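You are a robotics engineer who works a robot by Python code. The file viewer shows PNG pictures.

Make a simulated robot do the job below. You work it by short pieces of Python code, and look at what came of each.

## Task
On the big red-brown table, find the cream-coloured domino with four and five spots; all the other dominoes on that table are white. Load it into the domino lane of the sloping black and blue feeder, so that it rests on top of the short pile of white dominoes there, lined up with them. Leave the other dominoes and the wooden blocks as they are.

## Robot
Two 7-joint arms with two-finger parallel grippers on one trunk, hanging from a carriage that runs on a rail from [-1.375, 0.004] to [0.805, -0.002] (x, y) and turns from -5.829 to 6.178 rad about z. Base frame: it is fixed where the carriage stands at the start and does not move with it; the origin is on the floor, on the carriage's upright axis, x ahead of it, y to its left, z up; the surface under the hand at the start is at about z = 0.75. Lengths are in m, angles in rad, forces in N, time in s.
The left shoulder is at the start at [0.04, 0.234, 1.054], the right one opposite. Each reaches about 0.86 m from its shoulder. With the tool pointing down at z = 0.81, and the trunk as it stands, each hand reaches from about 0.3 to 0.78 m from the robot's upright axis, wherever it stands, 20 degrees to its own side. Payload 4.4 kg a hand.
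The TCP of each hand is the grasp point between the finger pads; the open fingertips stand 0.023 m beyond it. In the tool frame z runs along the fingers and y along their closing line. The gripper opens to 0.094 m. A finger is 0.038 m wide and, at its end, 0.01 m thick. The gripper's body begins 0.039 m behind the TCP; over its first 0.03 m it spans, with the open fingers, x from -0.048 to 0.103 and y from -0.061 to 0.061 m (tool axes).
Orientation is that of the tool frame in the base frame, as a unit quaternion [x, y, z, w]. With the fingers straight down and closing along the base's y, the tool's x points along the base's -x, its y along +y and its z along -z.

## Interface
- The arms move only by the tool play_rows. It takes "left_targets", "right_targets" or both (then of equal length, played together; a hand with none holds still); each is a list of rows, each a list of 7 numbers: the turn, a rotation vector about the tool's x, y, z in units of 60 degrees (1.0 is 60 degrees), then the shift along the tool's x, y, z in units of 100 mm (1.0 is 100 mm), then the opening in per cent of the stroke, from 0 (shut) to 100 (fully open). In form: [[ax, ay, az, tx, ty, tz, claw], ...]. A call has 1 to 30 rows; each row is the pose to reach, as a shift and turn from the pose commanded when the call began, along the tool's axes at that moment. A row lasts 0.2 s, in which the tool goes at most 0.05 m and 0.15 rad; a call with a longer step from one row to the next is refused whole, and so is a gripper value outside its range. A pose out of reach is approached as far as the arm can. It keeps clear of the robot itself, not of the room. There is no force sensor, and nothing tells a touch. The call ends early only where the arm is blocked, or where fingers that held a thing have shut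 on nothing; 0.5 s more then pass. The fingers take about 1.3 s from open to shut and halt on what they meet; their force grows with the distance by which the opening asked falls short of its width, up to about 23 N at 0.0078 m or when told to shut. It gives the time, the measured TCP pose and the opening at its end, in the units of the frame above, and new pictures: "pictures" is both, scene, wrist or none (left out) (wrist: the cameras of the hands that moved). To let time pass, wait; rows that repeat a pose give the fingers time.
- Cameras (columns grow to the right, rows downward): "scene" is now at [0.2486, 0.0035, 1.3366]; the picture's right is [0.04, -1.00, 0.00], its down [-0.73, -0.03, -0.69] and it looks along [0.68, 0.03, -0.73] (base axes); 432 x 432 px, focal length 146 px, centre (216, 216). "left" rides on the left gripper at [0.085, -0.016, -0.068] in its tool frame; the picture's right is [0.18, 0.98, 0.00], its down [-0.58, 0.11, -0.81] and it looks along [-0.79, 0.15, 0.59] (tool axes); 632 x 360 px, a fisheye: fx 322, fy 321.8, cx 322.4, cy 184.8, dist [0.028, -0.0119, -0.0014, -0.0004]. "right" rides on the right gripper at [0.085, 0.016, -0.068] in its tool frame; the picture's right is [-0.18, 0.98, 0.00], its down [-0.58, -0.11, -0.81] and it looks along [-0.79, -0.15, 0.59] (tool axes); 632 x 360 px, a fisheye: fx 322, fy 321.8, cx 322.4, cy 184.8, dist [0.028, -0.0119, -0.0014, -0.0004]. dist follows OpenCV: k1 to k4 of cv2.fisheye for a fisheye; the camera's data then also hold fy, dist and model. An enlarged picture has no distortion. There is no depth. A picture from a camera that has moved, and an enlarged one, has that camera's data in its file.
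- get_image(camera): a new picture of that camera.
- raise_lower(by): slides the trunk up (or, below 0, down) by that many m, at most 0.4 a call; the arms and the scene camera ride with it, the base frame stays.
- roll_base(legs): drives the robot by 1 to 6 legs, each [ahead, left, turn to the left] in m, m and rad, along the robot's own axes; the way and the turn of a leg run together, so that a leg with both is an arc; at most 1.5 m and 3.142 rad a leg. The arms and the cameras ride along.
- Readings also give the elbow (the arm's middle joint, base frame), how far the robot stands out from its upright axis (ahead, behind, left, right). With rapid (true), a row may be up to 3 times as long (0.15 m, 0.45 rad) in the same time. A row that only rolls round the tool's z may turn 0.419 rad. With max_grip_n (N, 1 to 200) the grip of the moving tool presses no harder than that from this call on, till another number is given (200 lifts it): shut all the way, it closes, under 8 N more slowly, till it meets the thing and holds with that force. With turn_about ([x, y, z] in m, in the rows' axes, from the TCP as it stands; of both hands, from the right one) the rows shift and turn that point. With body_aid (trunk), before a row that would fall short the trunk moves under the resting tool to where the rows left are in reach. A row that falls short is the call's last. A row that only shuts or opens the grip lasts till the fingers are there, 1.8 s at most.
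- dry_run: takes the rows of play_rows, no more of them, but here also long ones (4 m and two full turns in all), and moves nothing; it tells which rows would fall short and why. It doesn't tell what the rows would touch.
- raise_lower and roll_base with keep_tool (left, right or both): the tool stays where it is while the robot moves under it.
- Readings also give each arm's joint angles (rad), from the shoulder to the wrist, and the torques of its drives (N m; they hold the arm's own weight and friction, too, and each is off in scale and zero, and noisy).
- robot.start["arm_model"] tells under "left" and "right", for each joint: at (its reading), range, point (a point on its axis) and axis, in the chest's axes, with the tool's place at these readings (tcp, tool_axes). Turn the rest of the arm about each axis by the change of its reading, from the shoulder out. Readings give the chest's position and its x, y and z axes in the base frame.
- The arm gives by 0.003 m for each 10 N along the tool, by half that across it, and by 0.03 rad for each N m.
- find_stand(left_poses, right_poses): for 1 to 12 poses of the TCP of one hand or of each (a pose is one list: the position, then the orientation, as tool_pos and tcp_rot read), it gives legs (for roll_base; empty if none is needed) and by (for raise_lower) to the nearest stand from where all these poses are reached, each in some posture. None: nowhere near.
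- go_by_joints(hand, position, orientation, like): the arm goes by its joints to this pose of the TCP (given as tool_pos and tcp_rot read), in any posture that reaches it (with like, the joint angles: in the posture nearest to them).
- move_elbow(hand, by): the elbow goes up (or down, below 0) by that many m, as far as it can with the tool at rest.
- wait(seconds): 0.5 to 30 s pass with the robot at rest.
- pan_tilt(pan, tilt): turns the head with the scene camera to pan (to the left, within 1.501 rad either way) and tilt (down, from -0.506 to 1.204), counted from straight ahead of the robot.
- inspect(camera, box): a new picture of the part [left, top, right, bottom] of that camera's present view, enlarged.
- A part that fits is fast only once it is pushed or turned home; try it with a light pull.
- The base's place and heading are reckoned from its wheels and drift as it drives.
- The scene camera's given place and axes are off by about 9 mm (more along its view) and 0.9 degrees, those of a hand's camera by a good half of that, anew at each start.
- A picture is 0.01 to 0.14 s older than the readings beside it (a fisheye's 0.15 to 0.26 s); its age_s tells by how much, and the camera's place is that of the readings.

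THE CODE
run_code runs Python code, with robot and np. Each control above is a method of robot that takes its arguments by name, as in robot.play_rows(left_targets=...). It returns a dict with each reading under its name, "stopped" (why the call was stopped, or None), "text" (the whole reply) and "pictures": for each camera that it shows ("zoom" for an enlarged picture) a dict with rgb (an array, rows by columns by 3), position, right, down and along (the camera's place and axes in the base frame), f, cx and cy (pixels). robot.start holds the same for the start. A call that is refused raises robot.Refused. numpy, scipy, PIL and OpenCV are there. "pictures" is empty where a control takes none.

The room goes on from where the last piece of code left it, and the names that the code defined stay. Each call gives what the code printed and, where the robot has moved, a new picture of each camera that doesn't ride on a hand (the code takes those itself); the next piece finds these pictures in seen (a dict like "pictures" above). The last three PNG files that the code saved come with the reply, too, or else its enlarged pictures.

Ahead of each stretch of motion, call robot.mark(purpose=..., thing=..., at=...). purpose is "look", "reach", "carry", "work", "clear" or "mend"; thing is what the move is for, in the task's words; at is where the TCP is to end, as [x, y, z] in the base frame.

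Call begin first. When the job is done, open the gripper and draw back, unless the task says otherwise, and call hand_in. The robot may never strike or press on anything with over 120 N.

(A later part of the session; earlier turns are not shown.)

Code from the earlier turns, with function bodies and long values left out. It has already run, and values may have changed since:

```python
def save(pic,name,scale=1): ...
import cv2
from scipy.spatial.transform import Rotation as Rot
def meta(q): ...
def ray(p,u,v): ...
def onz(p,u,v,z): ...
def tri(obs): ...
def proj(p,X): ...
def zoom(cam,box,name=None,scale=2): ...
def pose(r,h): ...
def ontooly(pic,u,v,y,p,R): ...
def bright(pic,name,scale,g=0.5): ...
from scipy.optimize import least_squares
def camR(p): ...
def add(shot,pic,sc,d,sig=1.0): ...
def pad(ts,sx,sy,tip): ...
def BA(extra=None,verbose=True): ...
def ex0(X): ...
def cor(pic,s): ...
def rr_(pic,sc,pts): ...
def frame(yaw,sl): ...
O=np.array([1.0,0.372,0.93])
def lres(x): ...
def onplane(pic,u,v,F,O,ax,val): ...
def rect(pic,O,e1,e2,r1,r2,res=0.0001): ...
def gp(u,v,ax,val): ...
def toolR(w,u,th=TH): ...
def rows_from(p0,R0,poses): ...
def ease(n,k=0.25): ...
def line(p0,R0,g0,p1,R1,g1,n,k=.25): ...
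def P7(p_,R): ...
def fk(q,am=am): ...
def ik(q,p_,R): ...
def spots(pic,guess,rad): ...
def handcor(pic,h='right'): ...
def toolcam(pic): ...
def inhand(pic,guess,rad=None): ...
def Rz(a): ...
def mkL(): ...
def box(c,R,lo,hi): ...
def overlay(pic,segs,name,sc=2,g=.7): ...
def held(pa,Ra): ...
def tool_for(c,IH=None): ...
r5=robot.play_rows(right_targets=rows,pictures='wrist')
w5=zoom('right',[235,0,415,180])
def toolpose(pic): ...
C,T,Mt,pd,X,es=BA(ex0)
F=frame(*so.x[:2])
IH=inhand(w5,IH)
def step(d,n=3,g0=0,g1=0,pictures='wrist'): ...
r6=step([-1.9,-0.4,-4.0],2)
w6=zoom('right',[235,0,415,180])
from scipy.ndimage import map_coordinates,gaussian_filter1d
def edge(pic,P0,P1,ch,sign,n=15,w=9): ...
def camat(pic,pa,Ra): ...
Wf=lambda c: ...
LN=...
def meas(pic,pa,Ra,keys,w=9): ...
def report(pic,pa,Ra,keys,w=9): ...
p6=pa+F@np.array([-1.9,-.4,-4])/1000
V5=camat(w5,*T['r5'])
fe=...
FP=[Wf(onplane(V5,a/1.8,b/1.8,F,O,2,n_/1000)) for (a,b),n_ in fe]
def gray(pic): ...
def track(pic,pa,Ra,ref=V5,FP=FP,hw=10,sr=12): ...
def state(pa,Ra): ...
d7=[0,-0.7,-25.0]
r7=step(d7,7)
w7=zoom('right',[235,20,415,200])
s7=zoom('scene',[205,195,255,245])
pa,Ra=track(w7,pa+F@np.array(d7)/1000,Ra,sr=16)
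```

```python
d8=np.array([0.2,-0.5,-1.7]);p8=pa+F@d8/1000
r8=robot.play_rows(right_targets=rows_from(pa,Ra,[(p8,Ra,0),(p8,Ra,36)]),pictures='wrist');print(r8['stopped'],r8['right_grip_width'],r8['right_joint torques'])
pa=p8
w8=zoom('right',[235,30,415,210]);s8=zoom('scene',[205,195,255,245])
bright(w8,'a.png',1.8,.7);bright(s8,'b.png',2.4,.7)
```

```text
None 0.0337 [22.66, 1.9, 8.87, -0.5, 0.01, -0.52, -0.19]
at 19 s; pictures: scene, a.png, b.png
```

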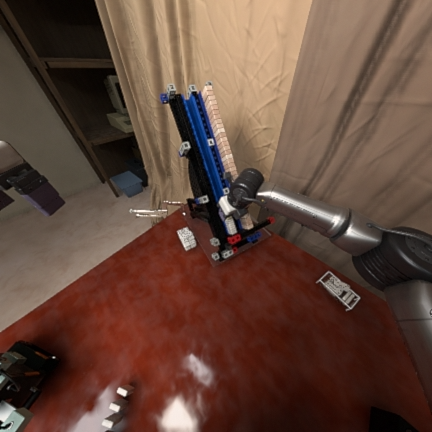

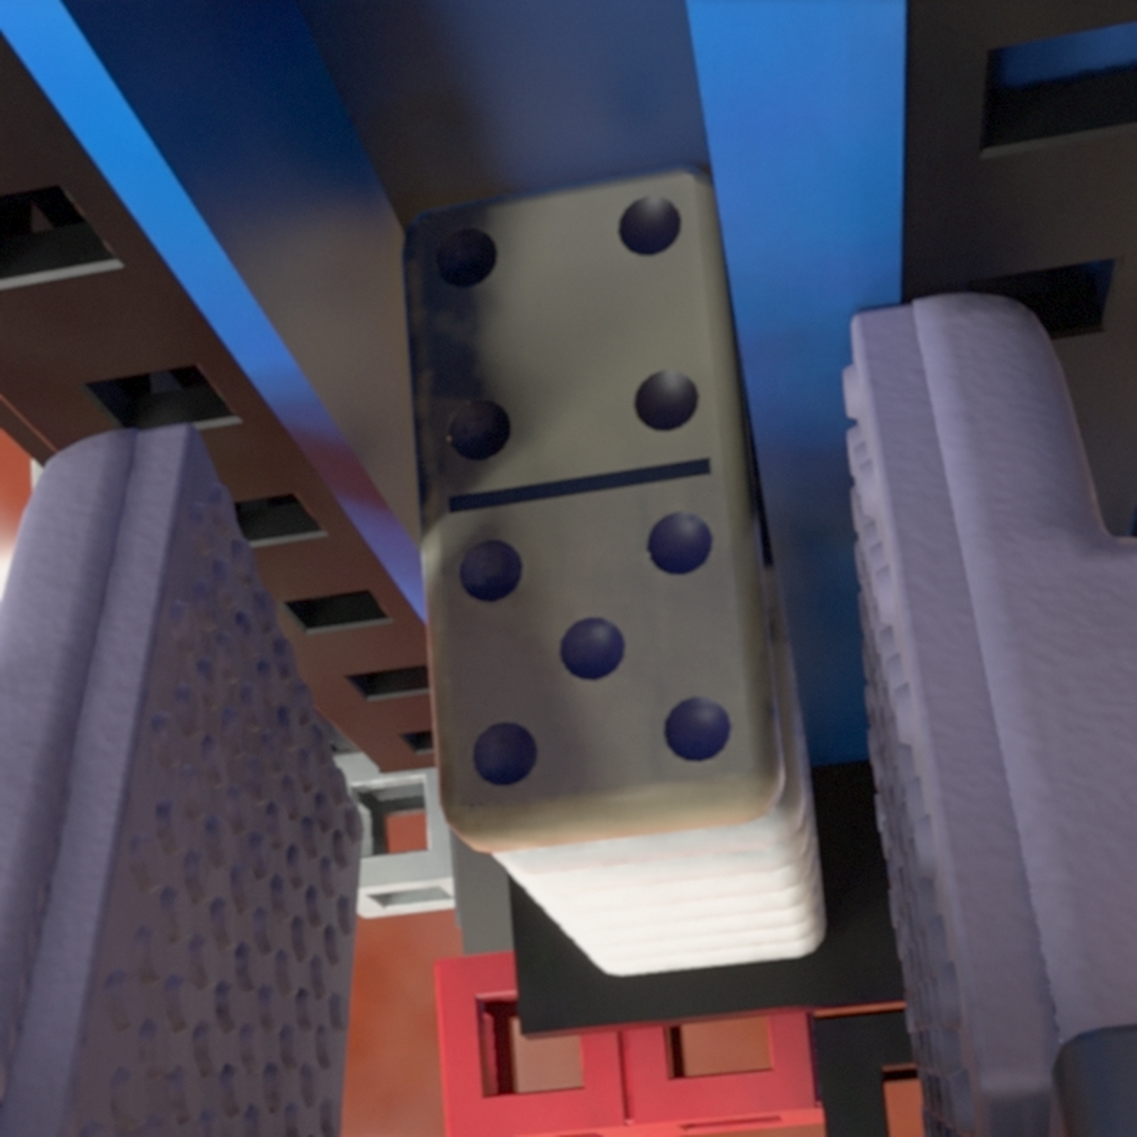

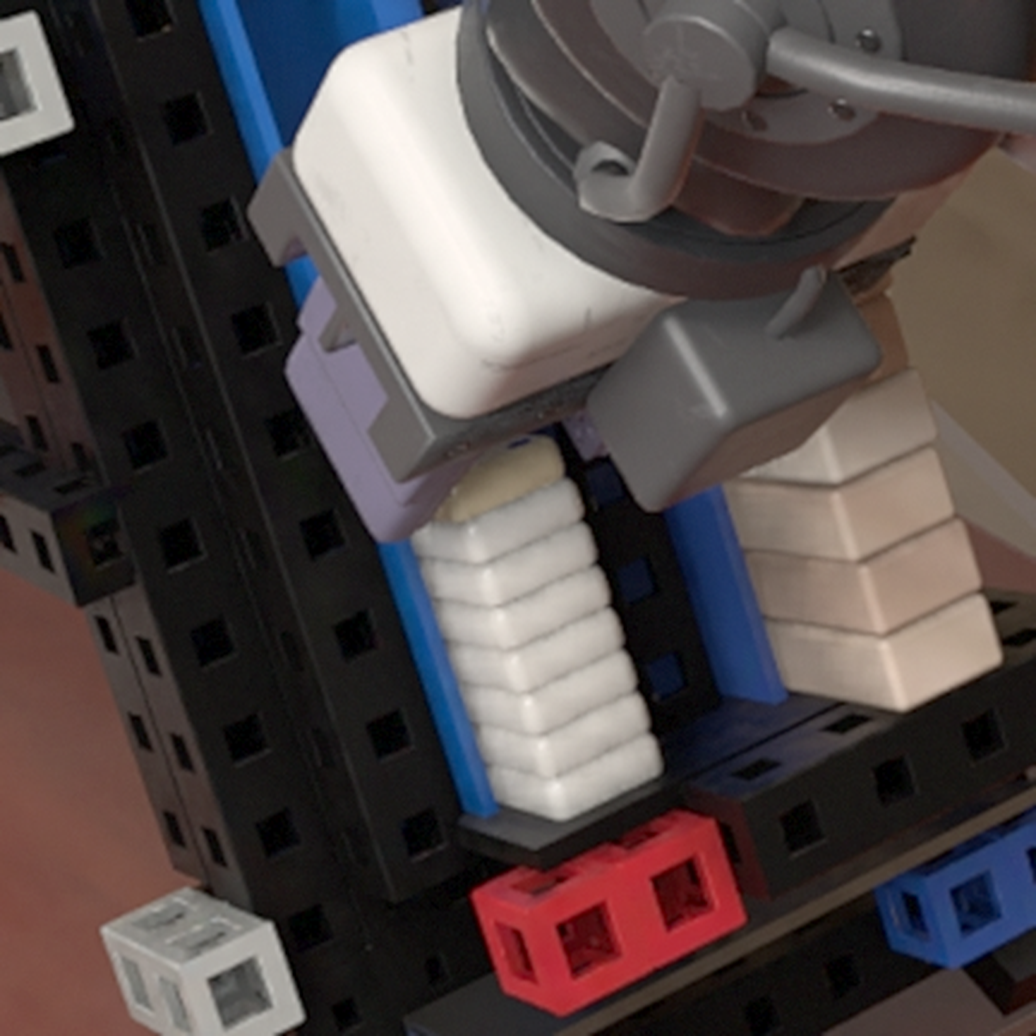

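```python
pe=pa+F@np.array([-0.002,0.012,0.16]);path=[]
for t in ease(10,.35): path.append((pa+(pe-pa)*t,Ra,float(36+64*np.clip((t-.45)/.55,0,1))))
robot.mark(purpose='clear',thing='cream-coloured domino with four and five spots',at=list(map(float,pe)))
r9=robot.play_rows(right_targets=rows_from(pa,Ra,path),pictures='wrist');print(r9['text'])
s9=zoom('scene',[212,205,252,245],'a.png',2.2);s9b=zoom('scene',[120,75,320,275],'b.png',2.4);save(r9['pictures']['right'],'r.png',2)
```

```text
t: 21.4
left_tool_pos: [0.6072, 0.5701, 1.1594]
left_tcp_rot: [-0.335, 0.942, 0.0, 0.0]
left_grip_width: 0.0939
left_joint angles: [-0.316, 2.306, 0.557, 1.717, 2.272, -1.585, 0.476]
left_joint torques: [13.78, 9.91, 9.21, -4.69, -0.04, -0.27, 0.02]
left_elbow: [0.2926, 0.4832, 1.2941]
right_tool_pos: [0.9719, 0.2769, 1.0706]
right_tcp_rot: [0.795, 0.572, 0.158, -0.123]
right_grip_width: 0.0923
right_joint angles: [1.827, 0.569, -1.447, 1.766, -1.541, 1.454, 0.663]
right_joint torques: [19.96, -0.15, 8.65, -2.6, -0.04, -0.51, -0.12]
right_elbow: [1.0374, -0.0905, 1.1457]
right joints allow a turn about the tool's z of: [2.269, -3.665]
trunk travel left (down, up): [-0.271, 0.499]
robot x, y, heading: [0.4976, -0.0018, 0.682]
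stands out: [0.621, 0.094, 0.585, 0.479]
chest position: [0.4964, -0.0016, 1.0543]
chest axes: [[0.7751, 0.6319, 0.0], [-0.6319, 0.7751, 0.0001], [0.0001, -0.0001, 1.0]]
head pan, tilt: [0.04, 0.815]
at 21 s; pictures: scene, a.png, b.png, r.png
```

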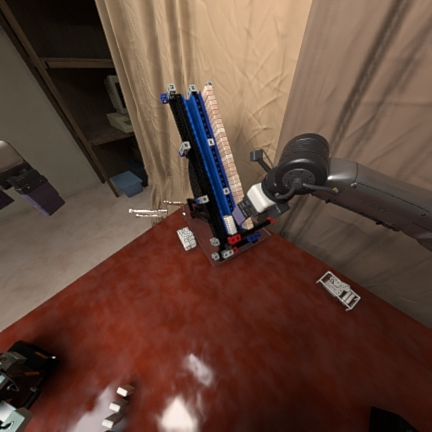

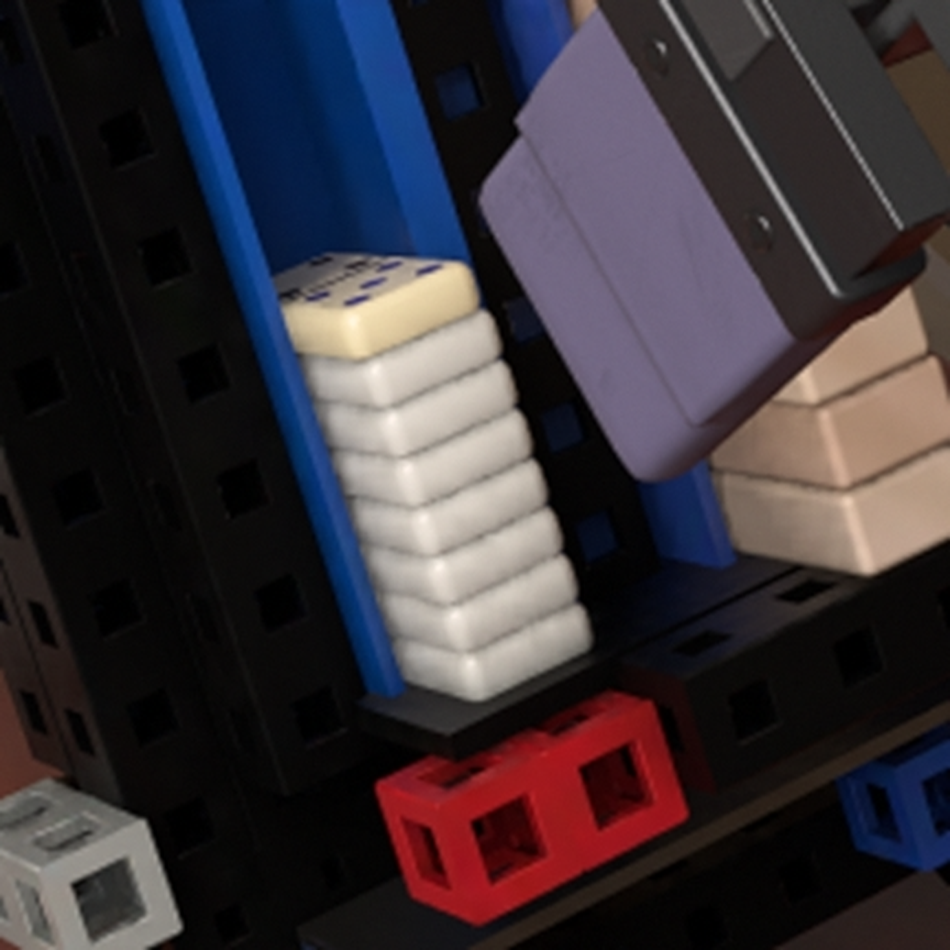

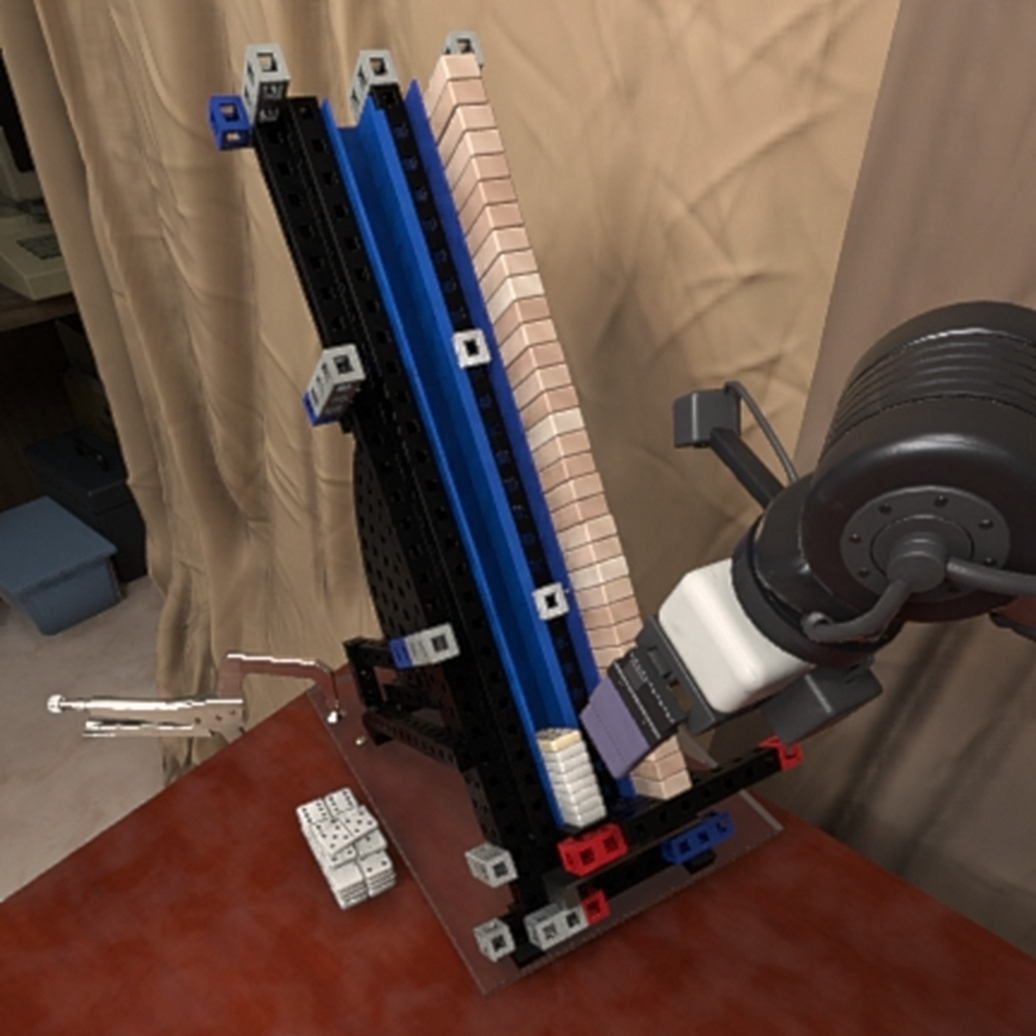

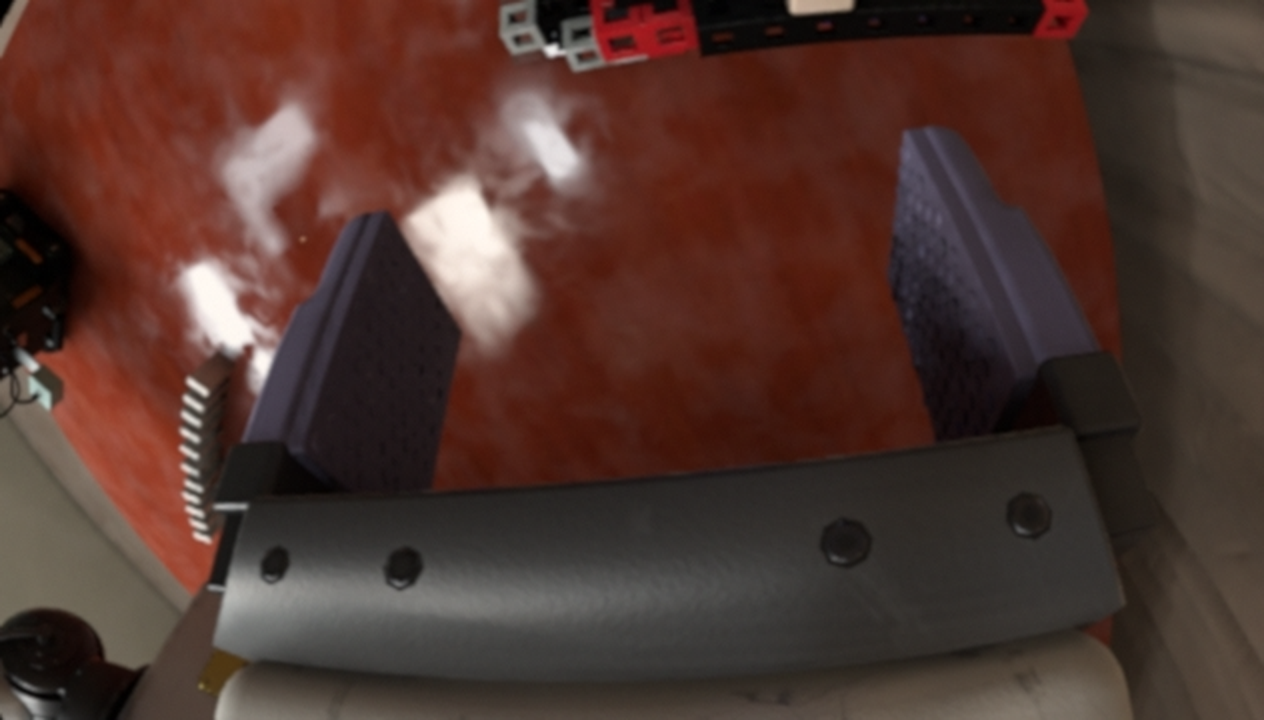

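Request:
hand_in()

```text
Handed in.
```

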